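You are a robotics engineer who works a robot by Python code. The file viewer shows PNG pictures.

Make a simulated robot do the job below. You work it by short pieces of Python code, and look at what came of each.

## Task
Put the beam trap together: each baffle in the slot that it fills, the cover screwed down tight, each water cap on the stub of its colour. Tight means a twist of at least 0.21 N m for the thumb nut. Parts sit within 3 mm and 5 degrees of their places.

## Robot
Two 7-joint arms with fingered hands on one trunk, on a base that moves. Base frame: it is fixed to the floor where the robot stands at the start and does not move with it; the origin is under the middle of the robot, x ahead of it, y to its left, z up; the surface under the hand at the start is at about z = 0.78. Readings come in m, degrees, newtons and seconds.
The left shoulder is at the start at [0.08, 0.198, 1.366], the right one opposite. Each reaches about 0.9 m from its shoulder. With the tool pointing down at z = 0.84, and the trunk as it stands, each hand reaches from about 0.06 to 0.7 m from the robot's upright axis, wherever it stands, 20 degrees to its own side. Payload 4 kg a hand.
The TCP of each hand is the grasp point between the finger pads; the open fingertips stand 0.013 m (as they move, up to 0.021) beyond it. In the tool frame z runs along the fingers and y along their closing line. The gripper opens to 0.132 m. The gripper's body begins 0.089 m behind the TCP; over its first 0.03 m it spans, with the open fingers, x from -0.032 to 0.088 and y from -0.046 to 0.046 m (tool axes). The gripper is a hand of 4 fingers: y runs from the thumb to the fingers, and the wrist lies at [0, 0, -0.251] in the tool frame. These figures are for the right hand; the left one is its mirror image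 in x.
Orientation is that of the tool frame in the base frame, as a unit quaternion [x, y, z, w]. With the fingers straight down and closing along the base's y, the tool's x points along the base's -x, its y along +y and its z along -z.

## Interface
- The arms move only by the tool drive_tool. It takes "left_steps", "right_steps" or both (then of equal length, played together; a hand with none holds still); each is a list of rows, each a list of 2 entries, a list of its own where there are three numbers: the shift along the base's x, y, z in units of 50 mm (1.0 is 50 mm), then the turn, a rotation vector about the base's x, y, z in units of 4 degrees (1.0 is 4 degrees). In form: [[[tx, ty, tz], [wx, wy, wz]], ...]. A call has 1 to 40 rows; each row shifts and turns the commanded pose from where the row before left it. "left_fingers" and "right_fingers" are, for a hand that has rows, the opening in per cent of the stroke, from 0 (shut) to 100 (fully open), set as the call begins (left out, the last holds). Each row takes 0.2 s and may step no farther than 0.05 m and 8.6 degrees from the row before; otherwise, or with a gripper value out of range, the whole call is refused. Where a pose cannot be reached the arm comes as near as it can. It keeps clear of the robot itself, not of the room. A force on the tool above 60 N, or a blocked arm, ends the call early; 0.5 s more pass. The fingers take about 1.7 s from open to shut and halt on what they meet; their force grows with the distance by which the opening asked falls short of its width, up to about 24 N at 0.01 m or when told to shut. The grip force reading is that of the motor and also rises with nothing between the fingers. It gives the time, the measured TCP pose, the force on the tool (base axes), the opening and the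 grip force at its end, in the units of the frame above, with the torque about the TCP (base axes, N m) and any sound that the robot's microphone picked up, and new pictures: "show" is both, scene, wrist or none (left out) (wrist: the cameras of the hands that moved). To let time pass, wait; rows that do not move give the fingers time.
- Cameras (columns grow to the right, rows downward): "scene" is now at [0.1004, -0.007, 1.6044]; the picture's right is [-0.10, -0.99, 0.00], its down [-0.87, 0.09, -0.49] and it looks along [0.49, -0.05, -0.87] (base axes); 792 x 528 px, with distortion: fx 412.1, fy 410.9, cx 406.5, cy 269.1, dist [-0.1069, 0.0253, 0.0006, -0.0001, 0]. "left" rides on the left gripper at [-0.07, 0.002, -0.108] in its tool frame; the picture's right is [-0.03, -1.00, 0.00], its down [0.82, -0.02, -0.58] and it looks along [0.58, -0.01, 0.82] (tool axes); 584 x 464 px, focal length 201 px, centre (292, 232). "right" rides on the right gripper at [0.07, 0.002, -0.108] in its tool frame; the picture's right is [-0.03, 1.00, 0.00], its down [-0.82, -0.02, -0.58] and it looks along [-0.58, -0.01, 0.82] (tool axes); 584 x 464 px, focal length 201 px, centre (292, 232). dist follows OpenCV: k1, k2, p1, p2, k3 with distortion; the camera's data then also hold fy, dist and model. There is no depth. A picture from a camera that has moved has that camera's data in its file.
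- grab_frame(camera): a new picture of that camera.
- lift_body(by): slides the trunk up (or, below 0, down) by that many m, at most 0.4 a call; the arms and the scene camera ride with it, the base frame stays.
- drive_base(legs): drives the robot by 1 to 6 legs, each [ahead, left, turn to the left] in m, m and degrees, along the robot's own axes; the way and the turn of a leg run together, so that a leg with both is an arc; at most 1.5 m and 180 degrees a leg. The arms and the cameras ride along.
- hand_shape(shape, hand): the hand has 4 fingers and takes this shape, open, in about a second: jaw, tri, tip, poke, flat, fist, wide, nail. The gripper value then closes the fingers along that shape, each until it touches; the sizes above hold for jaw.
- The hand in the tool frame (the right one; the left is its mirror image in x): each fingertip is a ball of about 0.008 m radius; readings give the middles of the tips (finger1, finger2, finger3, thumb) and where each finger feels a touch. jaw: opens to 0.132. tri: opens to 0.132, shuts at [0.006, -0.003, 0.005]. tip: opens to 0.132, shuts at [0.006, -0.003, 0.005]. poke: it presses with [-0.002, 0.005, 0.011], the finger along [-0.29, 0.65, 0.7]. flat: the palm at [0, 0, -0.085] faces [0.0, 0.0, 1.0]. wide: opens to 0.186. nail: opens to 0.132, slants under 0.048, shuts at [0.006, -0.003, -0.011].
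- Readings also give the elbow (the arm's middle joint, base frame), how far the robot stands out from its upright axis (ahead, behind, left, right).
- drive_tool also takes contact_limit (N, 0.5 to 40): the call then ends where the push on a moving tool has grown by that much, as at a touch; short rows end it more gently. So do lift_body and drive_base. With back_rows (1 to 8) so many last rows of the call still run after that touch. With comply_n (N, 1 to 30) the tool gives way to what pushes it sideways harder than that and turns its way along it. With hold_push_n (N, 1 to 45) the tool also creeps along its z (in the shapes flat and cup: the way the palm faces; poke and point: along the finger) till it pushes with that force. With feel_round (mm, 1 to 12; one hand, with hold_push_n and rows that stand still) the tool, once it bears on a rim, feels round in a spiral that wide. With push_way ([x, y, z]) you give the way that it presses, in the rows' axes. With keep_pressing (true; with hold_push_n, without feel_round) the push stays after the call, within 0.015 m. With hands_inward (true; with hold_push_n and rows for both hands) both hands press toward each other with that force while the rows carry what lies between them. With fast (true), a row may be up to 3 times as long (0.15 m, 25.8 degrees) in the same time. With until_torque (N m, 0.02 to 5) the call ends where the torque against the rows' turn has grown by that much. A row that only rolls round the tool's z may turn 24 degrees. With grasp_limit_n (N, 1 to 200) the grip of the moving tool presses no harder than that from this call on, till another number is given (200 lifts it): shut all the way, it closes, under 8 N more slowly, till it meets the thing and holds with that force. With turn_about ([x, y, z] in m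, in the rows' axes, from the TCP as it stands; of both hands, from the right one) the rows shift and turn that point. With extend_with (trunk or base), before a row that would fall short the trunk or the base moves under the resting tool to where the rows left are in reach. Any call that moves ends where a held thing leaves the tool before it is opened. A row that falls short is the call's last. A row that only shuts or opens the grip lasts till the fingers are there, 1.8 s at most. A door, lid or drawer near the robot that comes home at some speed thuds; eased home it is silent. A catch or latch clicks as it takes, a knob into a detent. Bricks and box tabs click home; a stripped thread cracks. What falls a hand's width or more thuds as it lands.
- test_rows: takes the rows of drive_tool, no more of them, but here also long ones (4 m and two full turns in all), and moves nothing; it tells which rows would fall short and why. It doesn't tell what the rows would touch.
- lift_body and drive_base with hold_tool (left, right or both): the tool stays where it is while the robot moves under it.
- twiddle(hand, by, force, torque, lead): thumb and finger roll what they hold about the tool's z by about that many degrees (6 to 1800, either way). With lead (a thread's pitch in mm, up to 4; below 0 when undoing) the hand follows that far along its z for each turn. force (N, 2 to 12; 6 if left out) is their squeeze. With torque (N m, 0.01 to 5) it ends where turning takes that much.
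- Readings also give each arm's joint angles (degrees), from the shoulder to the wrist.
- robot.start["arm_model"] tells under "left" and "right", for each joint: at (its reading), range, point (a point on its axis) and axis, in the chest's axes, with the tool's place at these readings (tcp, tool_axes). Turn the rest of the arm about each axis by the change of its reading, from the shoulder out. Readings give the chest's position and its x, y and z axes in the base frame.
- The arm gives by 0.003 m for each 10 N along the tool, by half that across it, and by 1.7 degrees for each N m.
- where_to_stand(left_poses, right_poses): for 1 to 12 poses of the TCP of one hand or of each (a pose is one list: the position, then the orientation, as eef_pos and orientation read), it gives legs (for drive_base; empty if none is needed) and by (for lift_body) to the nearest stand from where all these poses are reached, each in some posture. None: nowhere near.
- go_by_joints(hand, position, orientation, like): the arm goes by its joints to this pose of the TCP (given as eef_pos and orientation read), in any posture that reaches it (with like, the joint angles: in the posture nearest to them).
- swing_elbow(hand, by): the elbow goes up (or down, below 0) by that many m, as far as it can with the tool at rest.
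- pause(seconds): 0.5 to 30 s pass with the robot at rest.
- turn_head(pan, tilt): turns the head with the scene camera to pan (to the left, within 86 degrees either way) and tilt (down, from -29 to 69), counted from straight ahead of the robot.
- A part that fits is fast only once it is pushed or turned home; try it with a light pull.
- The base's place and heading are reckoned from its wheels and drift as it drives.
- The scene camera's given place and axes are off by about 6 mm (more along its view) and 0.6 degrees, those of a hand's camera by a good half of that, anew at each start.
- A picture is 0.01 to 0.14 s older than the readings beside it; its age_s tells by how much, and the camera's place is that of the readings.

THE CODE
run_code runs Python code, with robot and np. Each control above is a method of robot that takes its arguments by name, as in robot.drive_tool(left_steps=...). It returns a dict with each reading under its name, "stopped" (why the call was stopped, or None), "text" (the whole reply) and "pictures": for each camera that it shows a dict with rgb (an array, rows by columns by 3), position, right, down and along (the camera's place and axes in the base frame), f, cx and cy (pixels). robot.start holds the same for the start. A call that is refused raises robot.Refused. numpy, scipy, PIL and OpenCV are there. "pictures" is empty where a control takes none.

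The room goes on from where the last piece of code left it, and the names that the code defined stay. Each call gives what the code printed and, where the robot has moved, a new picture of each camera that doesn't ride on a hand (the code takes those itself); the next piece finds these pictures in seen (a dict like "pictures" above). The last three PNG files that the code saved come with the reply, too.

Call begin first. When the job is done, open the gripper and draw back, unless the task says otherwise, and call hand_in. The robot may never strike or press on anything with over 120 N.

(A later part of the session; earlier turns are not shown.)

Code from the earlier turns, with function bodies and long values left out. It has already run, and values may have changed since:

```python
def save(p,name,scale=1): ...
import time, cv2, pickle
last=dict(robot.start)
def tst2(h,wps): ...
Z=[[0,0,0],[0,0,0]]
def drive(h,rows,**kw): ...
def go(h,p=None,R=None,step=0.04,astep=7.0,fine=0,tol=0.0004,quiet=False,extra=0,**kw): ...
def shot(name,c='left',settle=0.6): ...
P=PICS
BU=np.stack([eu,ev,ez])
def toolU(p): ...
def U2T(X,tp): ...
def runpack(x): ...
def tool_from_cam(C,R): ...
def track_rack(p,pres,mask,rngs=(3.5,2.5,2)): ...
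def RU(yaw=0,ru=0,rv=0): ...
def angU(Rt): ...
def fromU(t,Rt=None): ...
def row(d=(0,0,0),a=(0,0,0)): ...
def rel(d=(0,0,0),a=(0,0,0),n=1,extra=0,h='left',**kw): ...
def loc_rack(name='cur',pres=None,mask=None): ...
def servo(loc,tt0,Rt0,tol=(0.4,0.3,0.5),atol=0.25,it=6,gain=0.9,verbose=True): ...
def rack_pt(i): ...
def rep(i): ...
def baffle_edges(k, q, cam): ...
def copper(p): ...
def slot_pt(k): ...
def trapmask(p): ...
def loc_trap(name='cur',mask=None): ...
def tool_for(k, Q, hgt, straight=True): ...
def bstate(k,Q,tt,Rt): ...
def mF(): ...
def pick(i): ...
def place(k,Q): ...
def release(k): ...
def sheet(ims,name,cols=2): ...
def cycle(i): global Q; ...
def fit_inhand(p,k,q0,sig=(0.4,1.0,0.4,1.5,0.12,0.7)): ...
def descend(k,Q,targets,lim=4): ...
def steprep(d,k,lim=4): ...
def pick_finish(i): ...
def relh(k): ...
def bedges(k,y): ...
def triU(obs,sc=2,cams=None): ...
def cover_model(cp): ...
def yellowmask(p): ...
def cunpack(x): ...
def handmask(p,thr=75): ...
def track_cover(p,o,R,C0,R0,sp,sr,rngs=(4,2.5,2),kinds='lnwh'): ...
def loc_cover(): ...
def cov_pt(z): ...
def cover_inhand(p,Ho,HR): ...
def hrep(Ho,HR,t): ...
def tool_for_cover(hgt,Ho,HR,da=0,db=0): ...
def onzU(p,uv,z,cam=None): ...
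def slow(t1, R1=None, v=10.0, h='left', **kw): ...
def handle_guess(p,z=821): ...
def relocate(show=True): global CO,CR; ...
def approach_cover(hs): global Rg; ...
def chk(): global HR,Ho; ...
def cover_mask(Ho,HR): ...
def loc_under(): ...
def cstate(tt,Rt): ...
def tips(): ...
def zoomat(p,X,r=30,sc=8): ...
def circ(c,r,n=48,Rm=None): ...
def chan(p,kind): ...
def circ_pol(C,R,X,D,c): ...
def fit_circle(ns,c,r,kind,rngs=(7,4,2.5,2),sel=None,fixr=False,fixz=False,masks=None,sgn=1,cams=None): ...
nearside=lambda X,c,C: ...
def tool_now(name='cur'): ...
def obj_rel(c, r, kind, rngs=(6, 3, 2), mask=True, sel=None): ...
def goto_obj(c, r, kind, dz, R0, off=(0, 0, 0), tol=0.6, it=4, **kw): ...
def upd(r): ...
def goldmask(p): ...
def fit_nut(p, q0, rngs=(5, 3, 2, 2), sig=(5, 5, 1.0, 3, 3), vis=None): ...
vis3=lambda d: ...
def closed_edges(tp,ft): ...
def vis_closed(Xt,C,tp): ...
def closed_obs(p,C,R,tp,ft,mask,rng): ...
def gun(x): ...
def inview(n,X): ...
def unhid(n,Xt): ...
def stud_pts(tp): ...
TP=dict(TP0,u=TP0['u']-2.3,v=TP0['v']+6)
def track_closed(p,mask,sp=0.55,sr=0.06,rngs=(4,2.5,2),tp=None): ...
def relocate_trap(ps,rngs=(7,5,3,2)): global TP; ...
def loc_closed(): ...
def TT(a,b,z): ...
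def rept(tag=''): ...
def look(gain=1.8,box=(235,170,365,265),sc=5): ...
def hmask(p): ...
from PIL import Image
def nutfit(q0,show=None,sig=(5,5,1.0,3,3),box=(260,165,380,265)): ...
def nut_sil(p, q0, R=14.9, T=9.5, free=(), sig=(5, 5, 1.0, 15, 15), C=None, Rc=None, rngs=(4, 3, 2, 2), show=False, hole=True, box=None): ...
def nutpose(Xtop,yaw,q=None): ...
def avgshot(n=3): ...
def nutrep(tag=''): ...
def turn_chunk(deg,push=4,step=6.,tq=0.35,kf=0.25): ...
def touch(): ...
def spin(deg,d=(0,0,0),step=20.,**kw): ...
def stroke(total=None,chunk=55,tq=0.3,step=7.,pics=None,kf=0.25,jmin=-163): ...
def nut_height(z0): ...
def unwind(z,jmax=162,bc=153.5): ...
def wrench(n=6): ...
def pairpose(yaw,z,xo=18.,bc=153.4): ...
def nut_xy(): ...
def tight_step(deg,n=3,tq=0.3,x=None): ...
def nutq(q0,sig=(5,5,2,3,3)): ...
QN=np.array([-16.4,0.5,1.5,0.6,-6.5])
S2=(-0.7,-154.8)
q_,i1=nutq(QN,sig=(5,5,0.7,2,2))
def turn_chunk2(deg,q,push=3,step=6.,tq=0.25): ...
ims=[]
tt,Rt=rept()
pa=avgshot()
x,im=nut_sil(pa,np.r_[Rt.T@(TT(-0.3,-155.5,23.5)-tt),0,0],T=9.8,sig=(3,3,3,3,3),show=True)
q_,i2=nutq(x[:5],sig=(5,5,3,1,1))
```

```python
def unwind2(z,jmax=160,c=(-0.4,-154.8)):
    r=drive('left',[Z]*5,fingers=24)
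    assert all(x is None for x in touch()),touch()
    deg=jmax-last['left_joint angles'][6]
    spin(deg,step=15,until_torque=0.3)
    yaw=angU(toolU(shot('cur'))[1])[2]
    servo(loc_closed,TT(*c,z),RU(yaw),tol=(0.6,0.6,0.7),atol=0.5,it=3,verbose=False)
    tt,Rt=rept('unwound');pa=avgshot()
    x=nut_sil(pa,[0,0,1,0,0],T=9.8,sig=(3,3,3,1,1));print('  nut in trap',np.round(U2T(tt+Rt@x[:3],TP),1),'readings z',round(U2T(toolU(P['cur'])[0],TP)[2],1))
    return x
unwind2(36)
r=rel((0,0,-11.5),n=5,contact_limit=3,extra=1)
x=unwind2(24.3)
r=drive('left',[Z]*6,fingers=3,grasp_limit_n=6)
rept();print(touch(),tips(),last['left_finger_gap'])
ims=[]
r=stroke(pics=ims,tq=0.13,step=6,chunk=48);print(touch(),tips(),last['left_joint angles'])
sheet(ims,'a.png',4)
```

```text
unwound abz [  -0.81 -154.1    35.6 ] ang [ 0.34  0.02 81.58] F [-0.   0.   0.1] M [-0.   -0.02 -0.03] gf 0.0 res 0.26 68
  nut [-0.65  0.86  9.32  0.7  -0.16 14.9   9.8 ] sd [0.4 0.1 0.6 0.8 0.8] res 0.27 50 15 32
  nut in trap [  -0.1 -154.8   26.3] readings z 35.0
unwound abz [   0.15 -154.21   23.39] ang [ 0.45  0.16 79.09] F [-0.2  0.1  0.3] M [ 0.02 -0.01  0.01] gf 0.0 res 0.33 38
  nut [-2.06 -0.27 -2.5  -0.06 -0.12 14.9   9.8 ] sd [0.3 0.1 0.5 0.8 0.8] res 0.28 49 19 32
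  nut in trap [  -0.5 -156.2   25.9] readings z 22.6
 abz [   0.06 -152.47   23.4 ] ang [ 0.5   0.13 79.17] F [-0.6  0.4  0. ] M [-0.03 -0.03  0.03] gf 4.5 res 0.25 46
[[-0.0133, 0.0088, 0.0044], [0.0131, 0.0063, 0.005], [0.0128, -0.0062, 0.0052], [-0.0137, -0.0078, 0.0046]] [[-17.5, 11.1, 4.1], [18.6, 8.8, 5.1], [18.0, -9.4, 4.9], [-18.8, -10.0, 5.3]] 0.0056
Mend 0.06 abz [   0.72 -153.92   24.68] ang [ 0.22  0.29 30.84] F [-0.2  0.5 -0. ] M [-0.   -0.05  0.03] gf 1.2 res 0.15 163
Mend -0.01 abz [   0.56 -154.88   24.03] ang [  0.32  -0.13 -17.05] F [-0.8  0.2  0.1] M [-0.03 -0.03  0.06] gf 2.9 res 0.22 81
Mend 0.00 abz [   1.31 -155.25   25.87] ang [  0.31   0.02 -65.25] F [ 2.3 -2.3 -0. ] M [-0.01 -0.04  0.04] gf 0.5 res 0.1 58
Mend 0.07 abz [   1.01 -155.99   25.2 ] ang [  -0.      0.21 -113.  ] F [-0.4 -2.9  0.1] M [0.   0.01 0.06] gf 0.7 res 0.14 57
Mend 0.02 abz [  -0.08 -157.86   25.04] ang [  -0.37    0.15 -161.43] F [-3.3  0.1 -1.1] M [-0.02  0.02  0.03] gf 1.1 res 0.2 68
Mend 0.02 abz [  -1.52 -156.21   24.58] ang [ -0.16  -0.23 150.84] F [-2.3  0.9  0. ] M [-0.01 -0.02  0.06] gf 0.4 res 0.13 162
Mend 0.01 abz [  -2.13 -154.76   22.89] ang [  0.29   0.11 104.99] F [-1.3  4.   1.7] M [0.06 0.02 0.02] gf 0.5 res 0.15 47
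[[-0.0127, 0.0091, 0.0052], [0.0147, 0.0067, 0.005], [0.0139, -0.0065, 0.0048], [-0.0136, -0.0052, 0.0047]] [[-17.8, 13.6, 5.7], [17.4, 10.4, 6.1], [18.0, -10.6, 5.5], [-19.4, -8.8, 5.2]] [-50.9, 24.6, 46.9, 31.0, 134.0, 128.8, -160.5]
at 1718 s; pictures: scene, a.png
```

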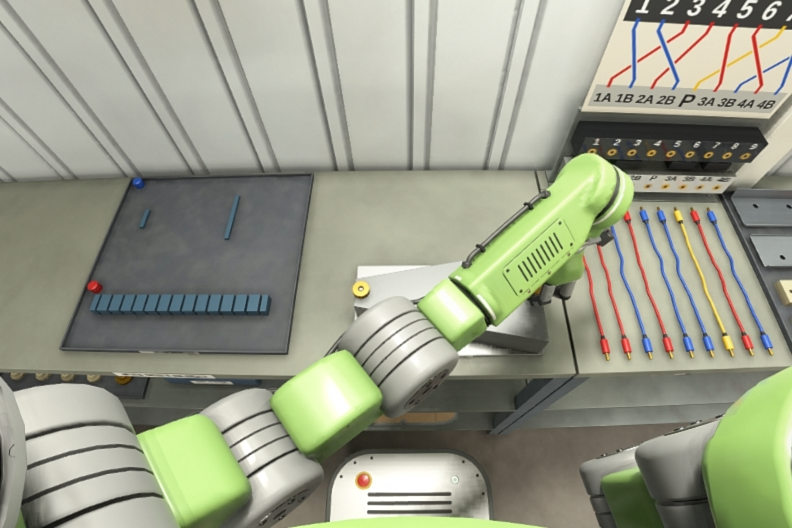

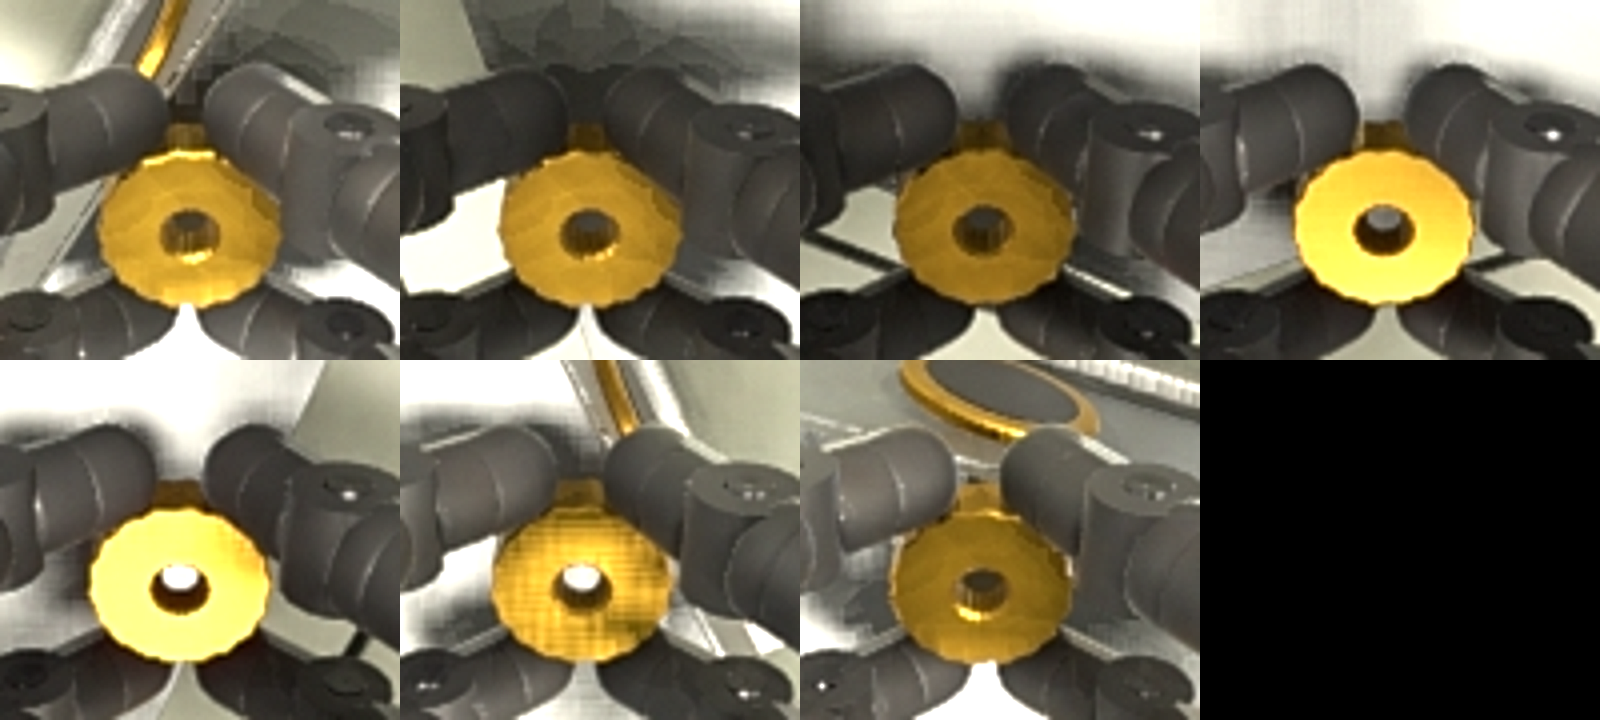

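```python
ims=[]
for z in (24.0,23.0):
    x=unwind2(z,jmax=150)
    r=drive('left',[Z]*6,fingers=0,grasp_limit_n=6)
    rept();print(touch(),last['left_finger_gap'])
    r=stroke(pics=ims,tq=0.12,step=6,chunk=53);print(touch(),tips(),last['left_joint angles'])
    if r['stopped']: break
sheet(ims,'a.png',4)
```

```text
unwound abz [  -0.75 -154.94   23.76] ang [ 0.3   0.27 55.59] F [-0.1  0.4  0.2] M [ 0.03 -0.02  0.01] gf 0.0 res 0.17 65
  nut [ 1.02 -0.53  0.18 -0.66  0.11 14.9   9.8 ] sd [0.3 0.1 0.5 0.8 0.7] res 0.2 48 18 32
  nut in trap [  -0.6 -153.8   23.6] readings z 23.4
 abz [  -0.37 -154.74   23.35] ang [ 0.32  0.25 55.59] F [ 1.4  0.4 -0.2] M [ 0.01 -0.01 -0.02] gf 4.4 res 0.18 64
[[-0.0148, 0.002, 0.0052], [0.0123, 0.0082, 0.0049], [0.0144, -0.0088, 0.0051], None] 0.0025
Mend 0.01 abz [  -1.14 -156.23   24.2 ] ang [ 0.06 -0.13  2.76] F [-1.2  1.4 -0.5] M [-0.01  0.03  0.02] gf 4.4 res 0.32 103
Mend 0.00 abz [  -1.32 -155.39   24.71] ang [  0.22   0.53 -50.53] F [-3.8  4.1  0.3] M [0.03 0.04 0.04] gf 6.2 res 0.16 54
Mend 0.05 abz [  -0.86 -154.41   24.1 ] ang [  -0.15    0.14 -103.37] F [-3.   4.8  0.1] M [0.03 0.06 0.03] gf 6.1 res 0.19 60
Mend 0.01 abz [   0.   -154.78   23.89] ang [   0.09   -0.02 -156.37] F [3.5 5.9 0.1] M [ 0.05 -0.03  0.01] gf 5.9 res 0.19 64
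Mend 0.06 abz [   0.54 -154.01   23.05] ang [ -0.1   0.2 150.3] F [ 4.9 -0.9  0.1] M [ 0.   -0.04  0.07] gf 5.9 res 0.15 161
Mend 0.04 abz [   1.38 -154.84   23.25] ang [ -0.23   0.16 105.25] F [ 2.7 -2.6  0.2] M [-0.02 -0.03  0.04] gf 5.4 res 0.13 42
[[-0.0152, 0.0032, 0.0057], [0.0133, 0.0047, 0.0045], [0.0134, -0.0079, 0.0039], None] [[-17.7, 6.3, 4.9], [17.8, 7.7, 4.2], [17.4, -10.9, 3.6], [-20.0, -6.1, 4.0]] [-50.7, 23.7, 48.3, 30.5, 134.6, 127.9, -160.0]
unwound abz [  -1.14 -154.64   22.33] ang [ 0.26  0.07 54.97] F [0.  0.1 0.3] M [ 0.02 -0.   -0.02] gf 0.0 res 0.22 63
  nut [ 0.66 -0.01 -0.81  0.04  0.14 14.9   9.8 ] sd [0.4 0.1 0.6 0.8 0.8] res 0.23 46 15 32
  nut in trap [  -0.8 -154.1   23.1] readings z 22.4
 abz [  -0.84 -154.37   22.  ] ang [ 0.26  0.03 54.84] F [-0.   0.8  0.3] M [ 0.04 -0.03  0.  ] gf 3.8 res 0.24 66
[None, [0.0137, 0.0073, 0.0049], [0.013, -0.0096, 0.0039], None] 0.0023
Mend 0.06 abz [  -0.55 -155.32   22.22] ang [0.41 0.35 1.67] F [-3.3 -1.3  0.2] M [-0.   -0.02  0.07] gf 6.8 res 0.25 103
Mend 0.05 abz [  -1.2  -154.82   23.06] ang [  0.37   0.17 -50.95] F [-3.   3.9  0.1] M [ 0.02 -0.    0.06] gf 6.6 res 0.15 51
Mend 0.02 abz [  -0.11 -154.22   22.63] ang [   0.17    0.42 -104.05] F [-1.7  6.1 -0.1] M [0.02 0.04 0.04] gf 6.1 res 0.24 59
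Mend 0.06 abz [  -0.15 -154.34   22.64] ang [   0.06    0.13 -156.98] F [5.8 0.2 0. ] M [0.   0.   0.03] gf 5.9 res 0.18 66
Mend 0.03 abz [   0.45 -154.95   22.02] ang [  0.04  -0.36 149.76] F [ 4.3 -0.5 -0.4] M [ 0.01 -0.03  0.06] gf 6.6 res 0.11 162
Mend 0.04 abz [  -0.39 -155.15   20.97] ang [ -0.18  -0.02 104.64] F [ 2.8 -2.3 -0.3] M [ 0.03 -0.02  0.  ] gf 6.2 res 0.12 43
[[-0.0145, 0.0052, 0.0046], [0.0139, 0.0066, 0.0034], [0.0144, -0.0072, 0.004], [-0.0152, -0.0025, 0.0031]] [[-18.2, 6.1, 4.6], [17.9, 10.0, 4.4], [18.0, -11.0, 3.7], [-19.1, -3.0, 4.1]] [-50.9, 24.1, 47.2, 31.7, 133.8, 128.9, -160.9]
at 1779 s; pictures: scene, a.png
```

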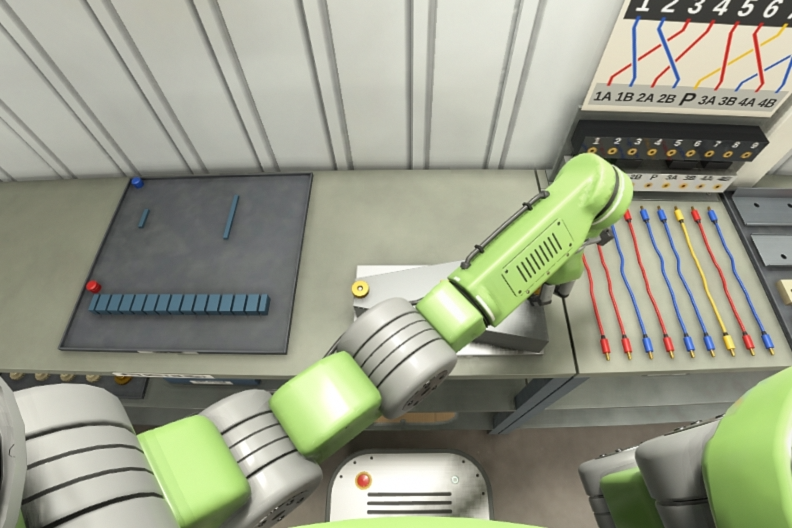

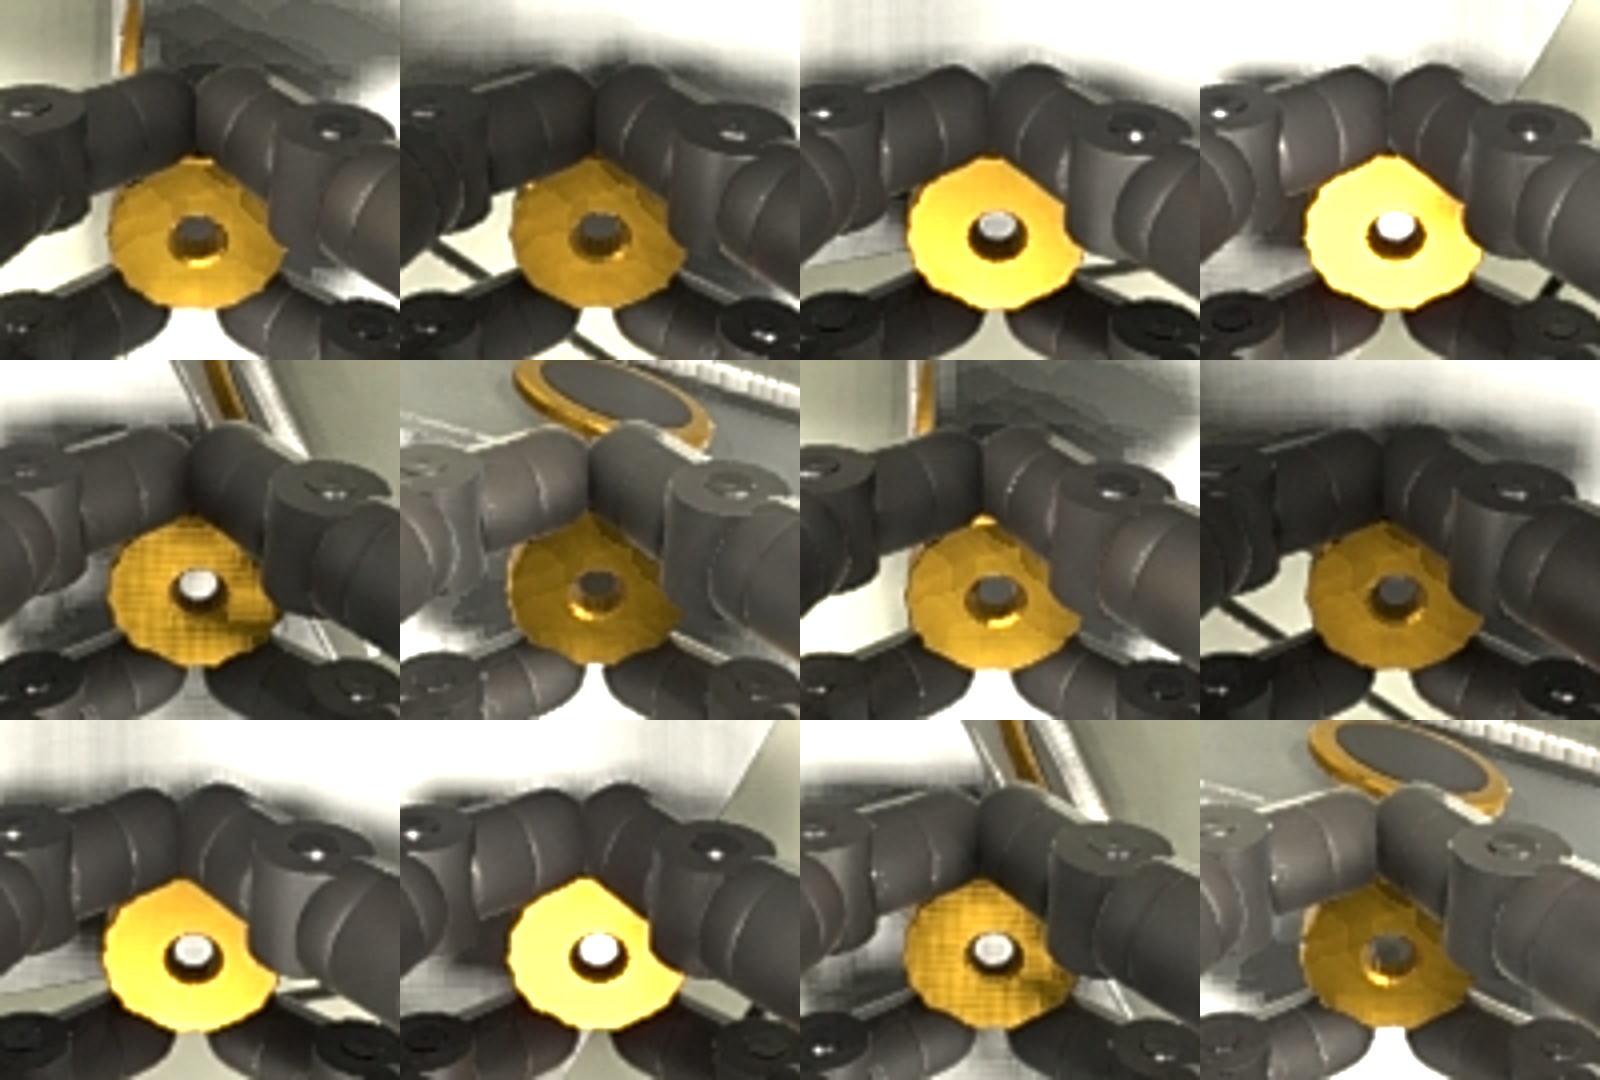

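```python
def stroke_seat(z):
    x=unwind2(z,jmax=155)
    r=drive('left',[Z]*6,fingers=0,grasp_limit_n=6)
    rept();print(touch(),last['left_finger_gap'])
    while last['left_joint angles'][6]>-157:
        r=stroke(total=32,pics=ims,tq=0.11,step=4,chunk=32,jmin=-162)
        F,M,sd=wrench(2);tp=np.array(tips())
        print('     Mz %.3f'%M[2],'tips y',tp[:,1])
        if r['stopped'] or M[2]>0.1: return True
    return False
ims=[]
seated=stroke_seat(22.0);print(seated)
sheet(ims,'a.png',4)
```

```text
unwound abz [   0.06 -154.67   21.84] ang [ 0.35  0.28 60.1 ] F [-0.1  0.1 -0.1] M [ 0.01 -0.03  0.04] gf 0.1 res 0.19 56
  nut [-1.36 -0.02 -0.08 -0.47  0.28 14.9   9.8 ] sd [0.3 0.1 0.4 0.8 0.8] res 0.29 51 18 32
  nut in trap [  -0.6 -155.8   21.9] readings z 21.9
 abz [   0.03 -154.45   21.63] ang [ 0.37  0.26 60.19] F [ 0.5  0.3 -0.1] M [-0.01 -0.03  0.03] gf 5.8 res 0.15 51
[[-0.0142, 0.0062, 0.0046], [0.0135, 0.0059, 0.0053], [0.0141, -0.0063, 0.0057], [-0.014, -0.0063, 0.0037]] 0.0048
Mend 0.01 abz [   0.51 -153.84   22.07] ang [ 0.07  0.13 28.41] F [ 1.  -2.7  0.2] M [-0.01 -0.01  0.  ] gf 6.3 res 0.14 172
     Mz 0.025 tips y [ 9.2  7.9 -7.8 -9.6]
Mend 0.04 abz [   0.11 -154.81   21.42] ang [ 0.23  0.03 -3.33] F [-0.5  0.4  0. ] M [-0.05  0.02  0.  ] gf 5.7 res 0.22 95
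     Mz 0.020 tips y [ 8.6  8.  -7.8 -9.1]
Mend 0.04 abz [   0.8  -154.74   22.1 ] ang [  0.33   0.24 -35.49] F [-0.5 -0.1 -0. ] M [-0.02  0.    0.03] gf 6.2 res 0.18 49
     Mz 0.015 tips y [ 8.2  8.8 -8.1 -9.1]
Mend 0.03 abz [   0.7  -155.26   22.71] ang [  0.2    0.   -67.51] F [-2.5  0.7 -1.3] M [0.   0.02 0.02] gf 6.0 res 0.09 57
     Mz 0.015 tips y [ 9.2  8.5 -8.1 -9.1]
Mend 0.02 abz [  -0.15 -155.25   21.52] ang [  0.25   0.12 -99.52] F [-0.   1.3  0.2] M [ 0.01 -0.04  0.01] gf 5.9 res 0.25 58
     Mz 0.005 tips y [ 9.1  8.5 -8.1 -9.7]
Mend 0.01 abz [   0.28 -156.43   22.3 ] ang [   0.33   -0.03 -131.46] F [-0.9  1.1  0. ] M [0.01 0.05 0.02] gf 6.0 res 0.11 54
     Mz 0.005 tips y [ 8.3  8.5 -7.2 -9.7]
Mend 0.04 abz [  -0.31 -156.66   21.45] ang [  -0.13   -0.38 -163.46] F [-1.5  2.3  0. ] M [-0.   -0.01  0.03] gf 6.3 res 0.17 74
     Mz 0.025 tips y [ 8.3  8.5 -6.7 -9.6]
Mend 0.05 abz [  -0.76 -155.87   21.03] ang [  0.24  -0.27 164.43] F [-0.3  1.5  0.1] M [0.02 0.01 0.03] gf 6.1 res 0.12 116
     Mz 0.040 tips y [ 8.3  8.4 -6.7 -9.6]
Mend 0.09 abz [  -0.33 -154.9    21.49] ang [  0.08   0.36 132.54] F [-0.1  0.2 -0.9] M [-0.05  0.01  0.07] gf 5.7 res 0.16 82
     Mz 0.080 tips y [  8.3   7.7  -7.8 -10.4]
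Mend 0.15 abz [   0.62 -154.13   20.92] ang [  0.17   0.25 104.99] F [-0.1  1.2 -0.1] M [0.01 0.02 0.13] gf 6.3 res 0.08 41
     Mz 0.105 tips y [ 8.3  5.9 -7.8 -7.4]
True
at 1832 s; pictures: scene, a.png
```

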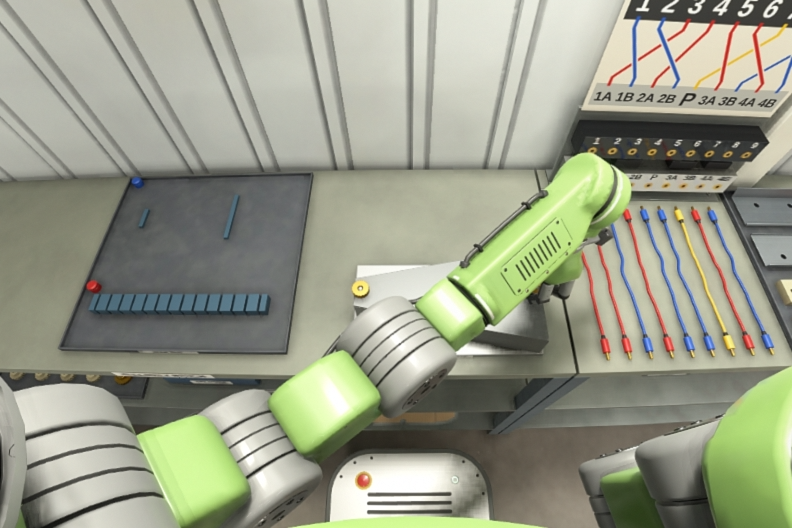

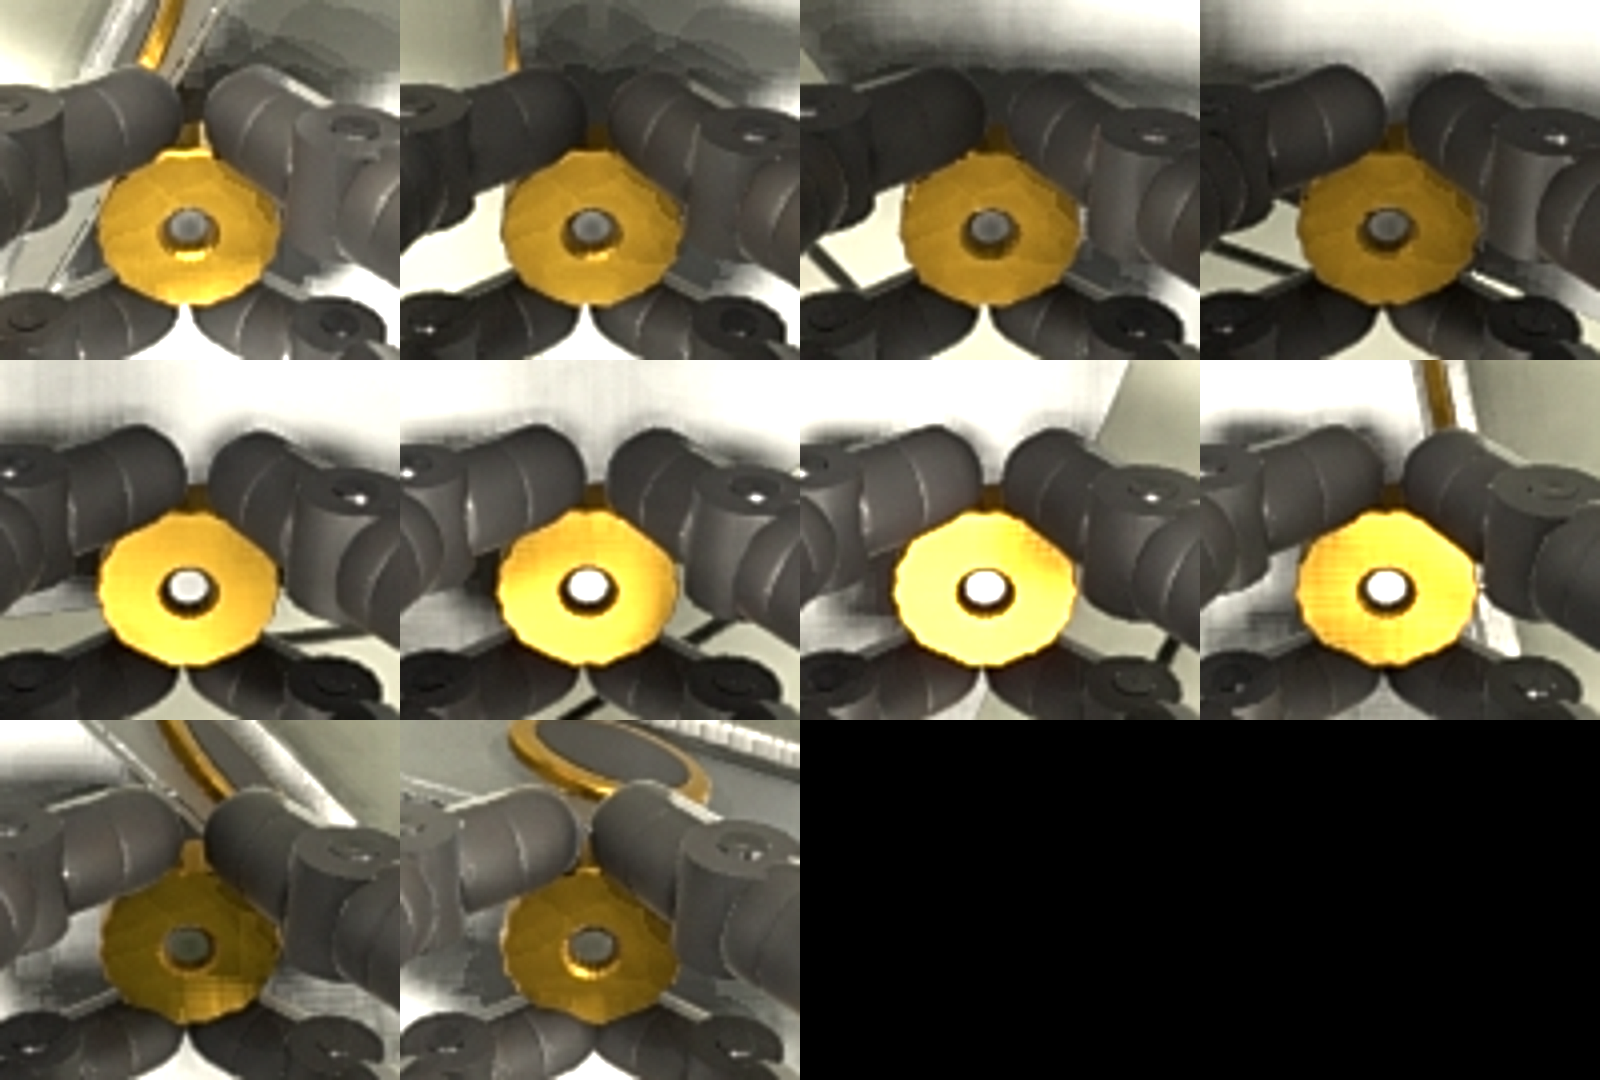

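```python
r=drive('left',[Z]*8,fingers=40)
rept();print(touch(),last['left_finger_gap'])
r=rel((0,0,22),n=5,contact_limit=5)
spin(285,step=15)
def pairpose(yaw,z,xo=18.,c=(-0.4,-154.8)):
    R=RU(yaw);return TT(*c,z)-R@np.array([xo,0,0]),R
print(tst2('left',[fromU(*pairpose(y,21)) for y in (30,0,-45,-90)]))
servo(loc_closed,*pairpose(30,40),tol=(0.8,0.8,1.0),atol=0.4,it=3,verbose=False)
r=rel((0,0,-18),n=7,contact_limit=3,extra=1)
servo(loc_closed,*pairpose(30,21.2),tol=(0.4,0.4,0.6),atol=0.4,it=4,verbose=False)
tt,Rt=rept();print(last['left_joint angles'],U2T(toolU(P['cur'])[0],TP))
pa=avgshot();x,im=nut_sil(pa,[18,0,1,0,0],T=9.8,sig=(5,5,3,.5,.5),show=True);print(U2T(tt+Rt@x[:3],TP));x=nut_xy()
F0,M0_,sd=wrench(8);print(F0,M0_,sd)
Image.fromarray(im).save('a.png');save(pa,'b.png',1.5)
```

```text
abz [   0.4  -154.28   20.15] ang [  0.13   0.18 104.75] F [0.2 0.  0.3] M [-0.02 -0.02 -0.01] gf 0.1 res 0.12 42
[None, None, None, None] 0.0528
6 every row is in reach
 abz [ -15.56 -162.36   20.32] ang [ 0.24  0.12 29.74] F [-0.1 -0.1  0. ] M [ 0.01  0.03 -0.03] gf 0.0 res 0.21 145
[-52.7, 39.0, 4.2, 68.8, 121.0, 146.7, 113.2] [ -16.6547 -163.2357   20.1157]
  nut [16.83  0.93 -1.21 -0.12  0.33 14.9   9.8 ] sd [0.4 0.1 0.5 0.5 0.5] res 0.35 27 27 32
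[  -0.5006 -154.7833   21.5039]
  nut [18.22  0.95  0.42 -0.08  0.45 14.9   9.8 ] sd [0.2 0.1 0.3 0.5 0.5] res 0.38 27 24 32
[ 0.0613 -0.0856 -0.04  ] [-0.0104 -0.0131  0.0062] 0.017984368212422698
at 1857 s; pictures: scene, a.png, b.png
```

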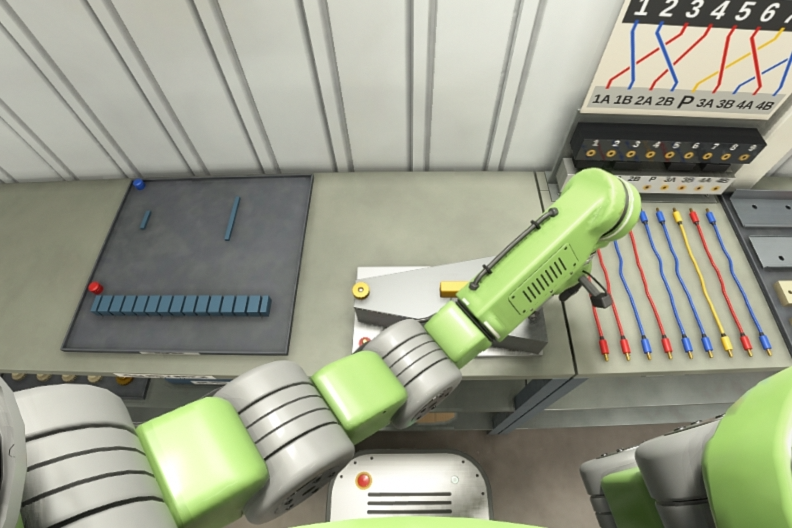

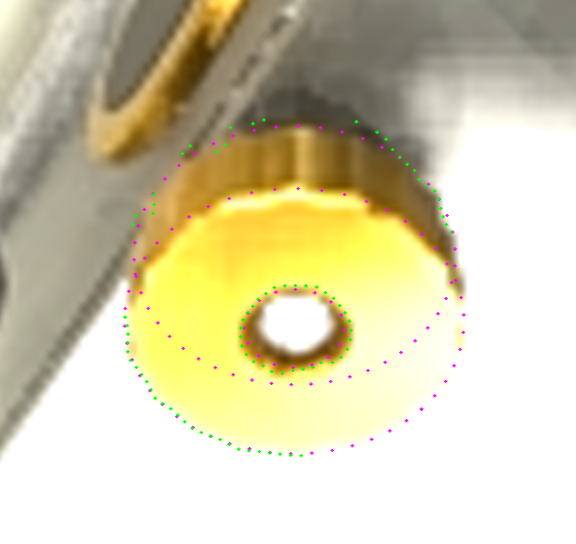

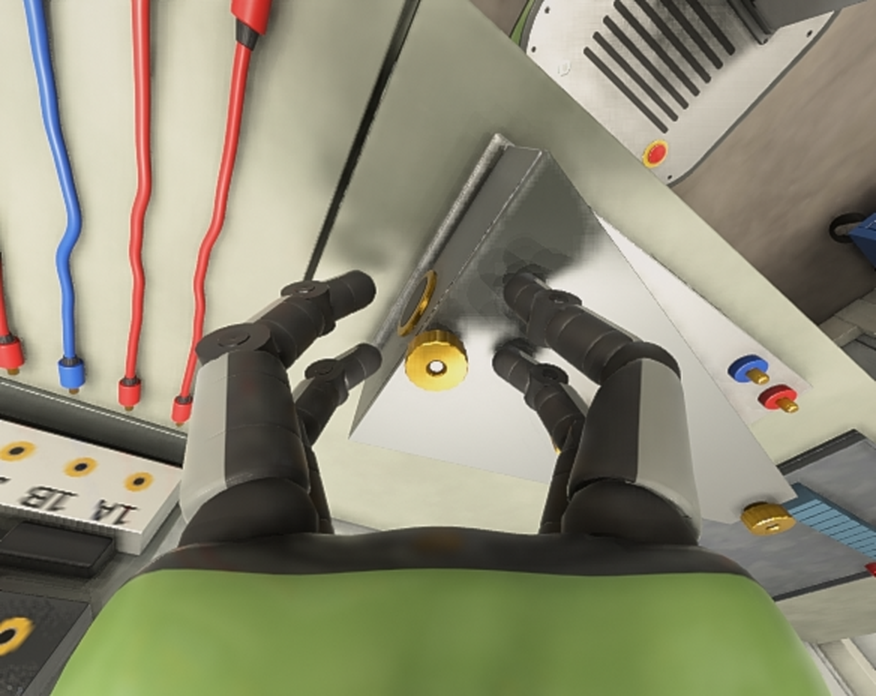

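```python
r=drive('left',[Z]*8,fingers=0,grasp_limit_n=200)
rept();print(touch(),tips(),last['left_finger_gap'])
x=nut_xy();ims=[look(1.1,(255,205,335,275),5)];prev=0
for k in range(11):
    mn,x=tight_step(4,x=x);ims.append(look(1.1,(255,205,335,275),5))
    if mn>0.31 or abs(x[0]-18)>2.5 or mn<prev-0.06: break
    prev=mn
sheet(ims,'a.png',4)
```

```text
abz [ -15.62 -162.87   19.49] ang [ 0.23  0.24 29.81] F [ 0.7  0.8 -2.5] M [-0.03 -0.01  0.06] gf 23.5 res 0.16 142
[None, [0.0174, 0.0154, 0.0051], [0.0198, -0.0152, 0.0054], None] [[-18.3, 7.0, 5.1], [17.7, 20.6, 5.0], [17.8, -18.6, 5.9], [-18.4, -2.1, 3.7]] 0.0049
  nut [19.09  1.3   0.8   0.04  0.15 14.9   9.8 ] sd [0.3 0.1 0.3 0.5 0.5] res 0.37 24 15 32
  nut [18.07  1.34  0.77  0.11  0.21 14.9   9.8 ] sd [0.3 0.1 0.3 0.5 0.5] res 0.37 26 15 32
yaw 26.3 twist end 0.114 mean 0.089 Ftool [ 0.  -0.1  3. ] [None, [17.0, 15.1, 5.3], [17.6, -14.1, 4.7], None] gf 24.3
  nut [17.77  1.45  0.73  0.11  0.19 14.9   9.8 ] sd [0.3 0.1 0.3 0.5 0.5] res 0.4 30 18 32
yaw 22.3 twist end 0.170 mean 0.134 Ftool [-0.2  1.6  3. ] [None, [18.2, 15.9, 5.0], [17.8, -13.4, 4.8], None] gf 23.8
  nut [18.27  1.7   0.64  0.1   0.31 14.9   9.8 ] sd [0.3 0.1 0.3 0.5 0.5] res 0.35 35 9 32
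yaw 17.9 twist end 0.150 mean 0.141 Ftool [0.2 3.1 2.8] [None, [19.4, 16.5, 5.5], [18.6, -13.7, 4.8], None] gf 23.9
  nut [18.45  1.19  0.59 -0.13  0.18 14.9   9.8 ] sd [0.3 0.1 0.3 0.5 0.5] res 0.39 45 5 32
yaw 13.9 twist end 0.142 mean 0.155 Ftool [0.3 2.7 3.3] [None, [18.7, 16.5, 4.9], [17.3, -14.1, 5.2], None] gf 24.2
  nut [18.57  0.9   0.56 -0.12  0.24 14.9   9.8 ] sd [0.3 0.1 0.3 0.5 0.5] res 0.48 44 6 32
yaw 10.1 twist end 0.178 mean 0.178 Ftool [ 0.  -1.1  2.9] [None, [18.6, 16.4, 5.3], [18.7, -14.2, 3.9], None] gf 23.8
  nut [18.61  0.99  0.68 -0.18  0.29 14.9   9.8 ] sd [0.3 0.1 0.3 0.5 0.5] res 0.51 45 9 32
yaw 6.1 twist end 0.229 mean 0.187 Ftool [0.1 1.4 3.2] [None, [18.4, 16.3, 5.0], [18.3, -13.9, 5.7], None] gf 24.1
  nut [17.46  1.04  0.56 -0.07  0.33 14.9   9.8 ] sd [0.3 0.1 0.3 0.5 0.5] res 0.39 44 6 32
yaw 2.2 twist end 0.191 mean 0.183 Ftool [-2.6  0.7  3. ] [None, [17.6, 14.2, 4.9], [18.4, -13.3, 5.5], None] gf 24.1
  nut [17.35  1.23  0.6  -0.06  0.25 14.9   9.8 ] sd [0.3 0.1 0.3 0.5 0.5] res 0.25 42 7 32
yaw -1.8 twist end 0.201 mean 0.184 Ftool [-0.6  0.7  3.5] [None, [18.3, 14.2, 5.3], [19.6, -14.8, 5.4], None] gf 24.1
  nut [17.42  1.58  0.67  0.01  0.1  14.9   9.8 ] sd [0.3 0.1 0.3 0.5 0.5] res 0.23 38 6 32
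yaw -5.9 twist end 0.268 mean 0.236 Ftool [0.1 3.1 4.3] [None, [18.3, 16.5, 5.3], [19.1, -14.3, 4.4], None] gf 23.9
  nut [18.18  1.63  0.69  0.05  0.06 14.9   9.8 ] sd [0.3 0.1 0.3 0.5 0.5] res 0.26 39 6 32
yaw -9.7 twist end 0.208 mean 0.244 Ftool [2.3 3.4 1.5] [None, [17.8, 15.4, 5.0], [19.0, -14.2, 5.1], None] gf 24.3
  nut [17.93  1.44  0.73  0.02  0.07 14.9   9.8 ] sd [0.3 0.1 0.3 0.5 0.5] res 0.34 39 6 32
yaw -13.5 twist end 0.244 mean 0.268 Ftool [0.5 1.1 3.1] [None, [18.4, 16.5, 4.9], [19.2, -14.5, 4.8], None] gf 23.8
at 1889 s; pictures: scene, a.png
```

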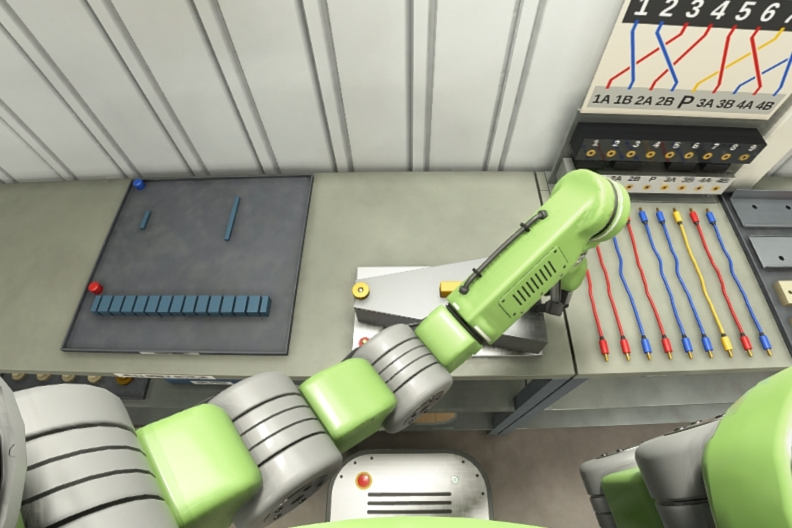

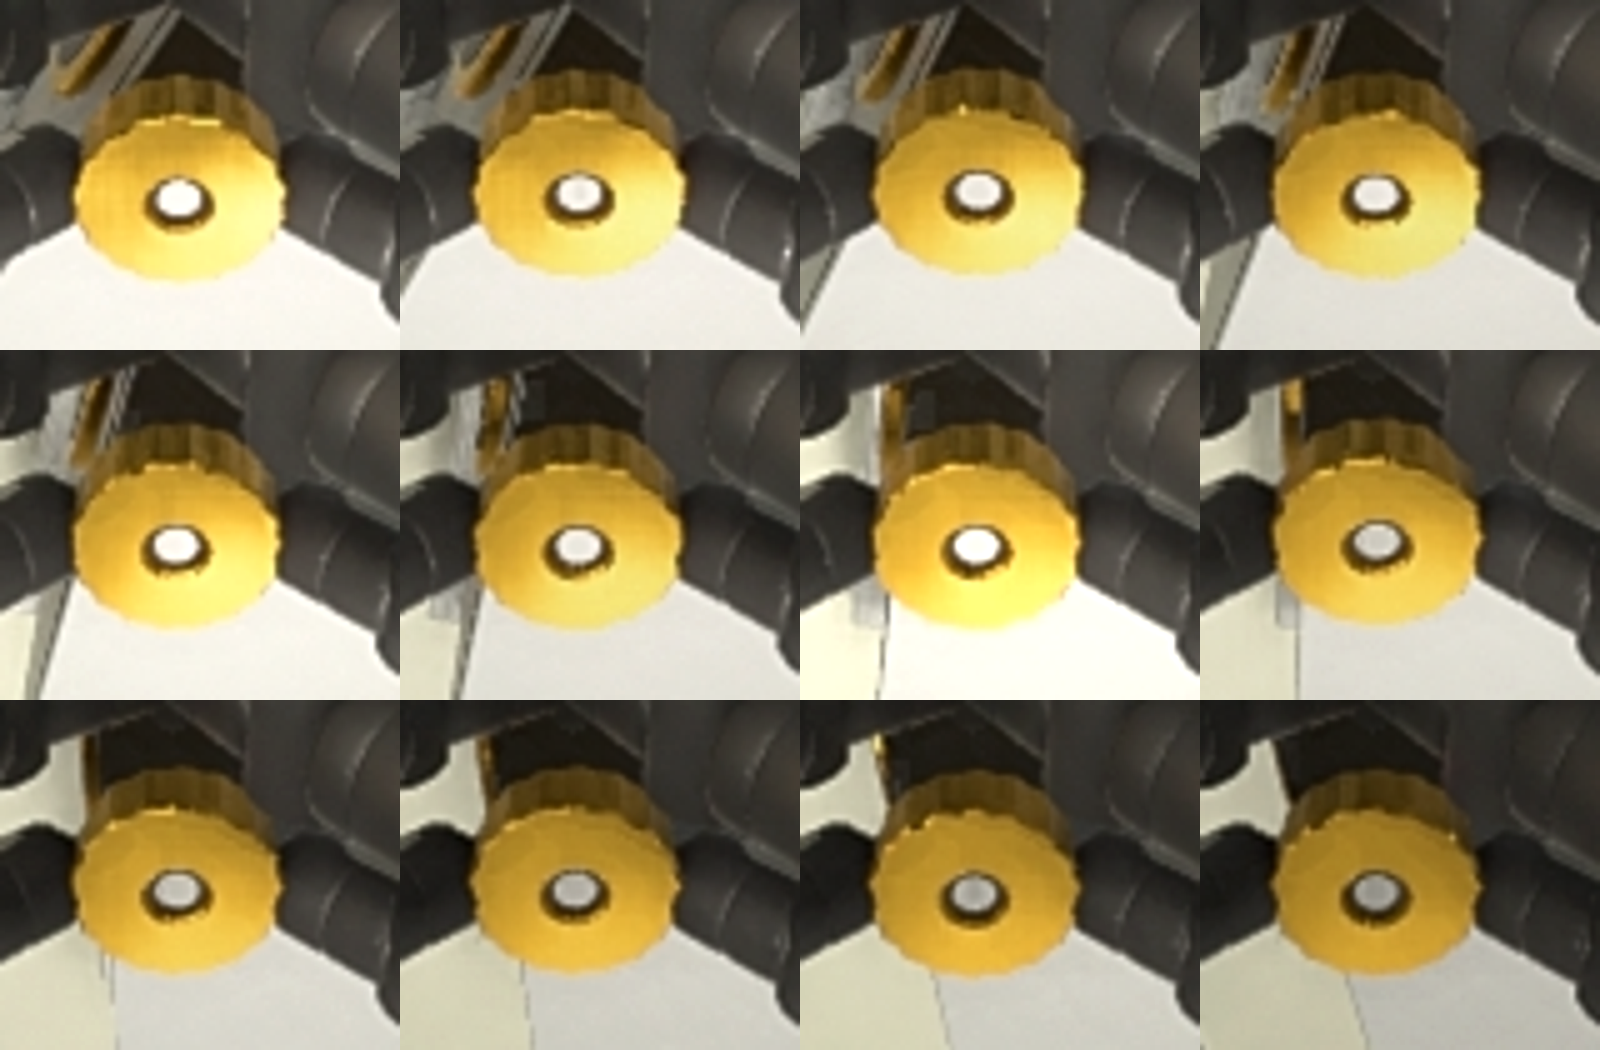

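```python
ims=[];prev=0.26
for k in range(6):
    mn,x=tight_step(4,n=4,x=x);ims.append(look(1.3,(255,205,335,275),5))
    if mn>0.31 or abs(x[0]-18)>2.5 or mn<prev-0.06: break
    prev=mn
sheet(ims,'a.png',4)
```

```text
nut [17.87  1.59  0.69  0.01  0.13 14.9   9.8 ] sd [0.3 0.1 0.3 0.5 0.5] res 0.19 39 6 32
yaw -17.7 twist end 0.334 mean 0.285 Ftool [0.8 2.7 3.9] [None, [18.0, 15.5, 4.5], [18.8, -14.0, 4.8], None] gf 24.0
  nut [18.1   1.52  0.61  0.01  0.25 14.9   9.8 ] sd [0.3 0.1 0.3 0.5 0.5] res 0.26 39 7 32
yaw -21.8 twist end 0.288 mean 0.282 Ftool [1.3 2.7 1.7] [None, [19.2, 16.2, 4.5], [19.4, -13.7, 4.6], None] gf 23.7
  nut [18.47  1.49  0.69  0.08  0.22 14.9   9.8 ] sd [0.3 0.1 0.3 0.5 0.5] res 0.26 40 5 32
yaw -25.4 twist end 0.282 mean 0.301 Ftool [1.6 1.5 0.4] [None, [18.4, 16.2, 4.6], [19.3, -13.7, 5.0], None] gf 24.3
  nut [16.63  1.56  0.69  0.04  0.24 14.9   9.8 ] sd [0.3 0.1 0.3 0.5 0.5] res 0.3 37 4 32
yaw -30.0 twist end 0.131 mean 0.102 Ftool [4.  2.1 1.2] [None, [18.9, 16.4, 4.3], [17.4, -14.3, 5.8], None] gf 23.8
at 1900 s; pictures: scene, a.png
```

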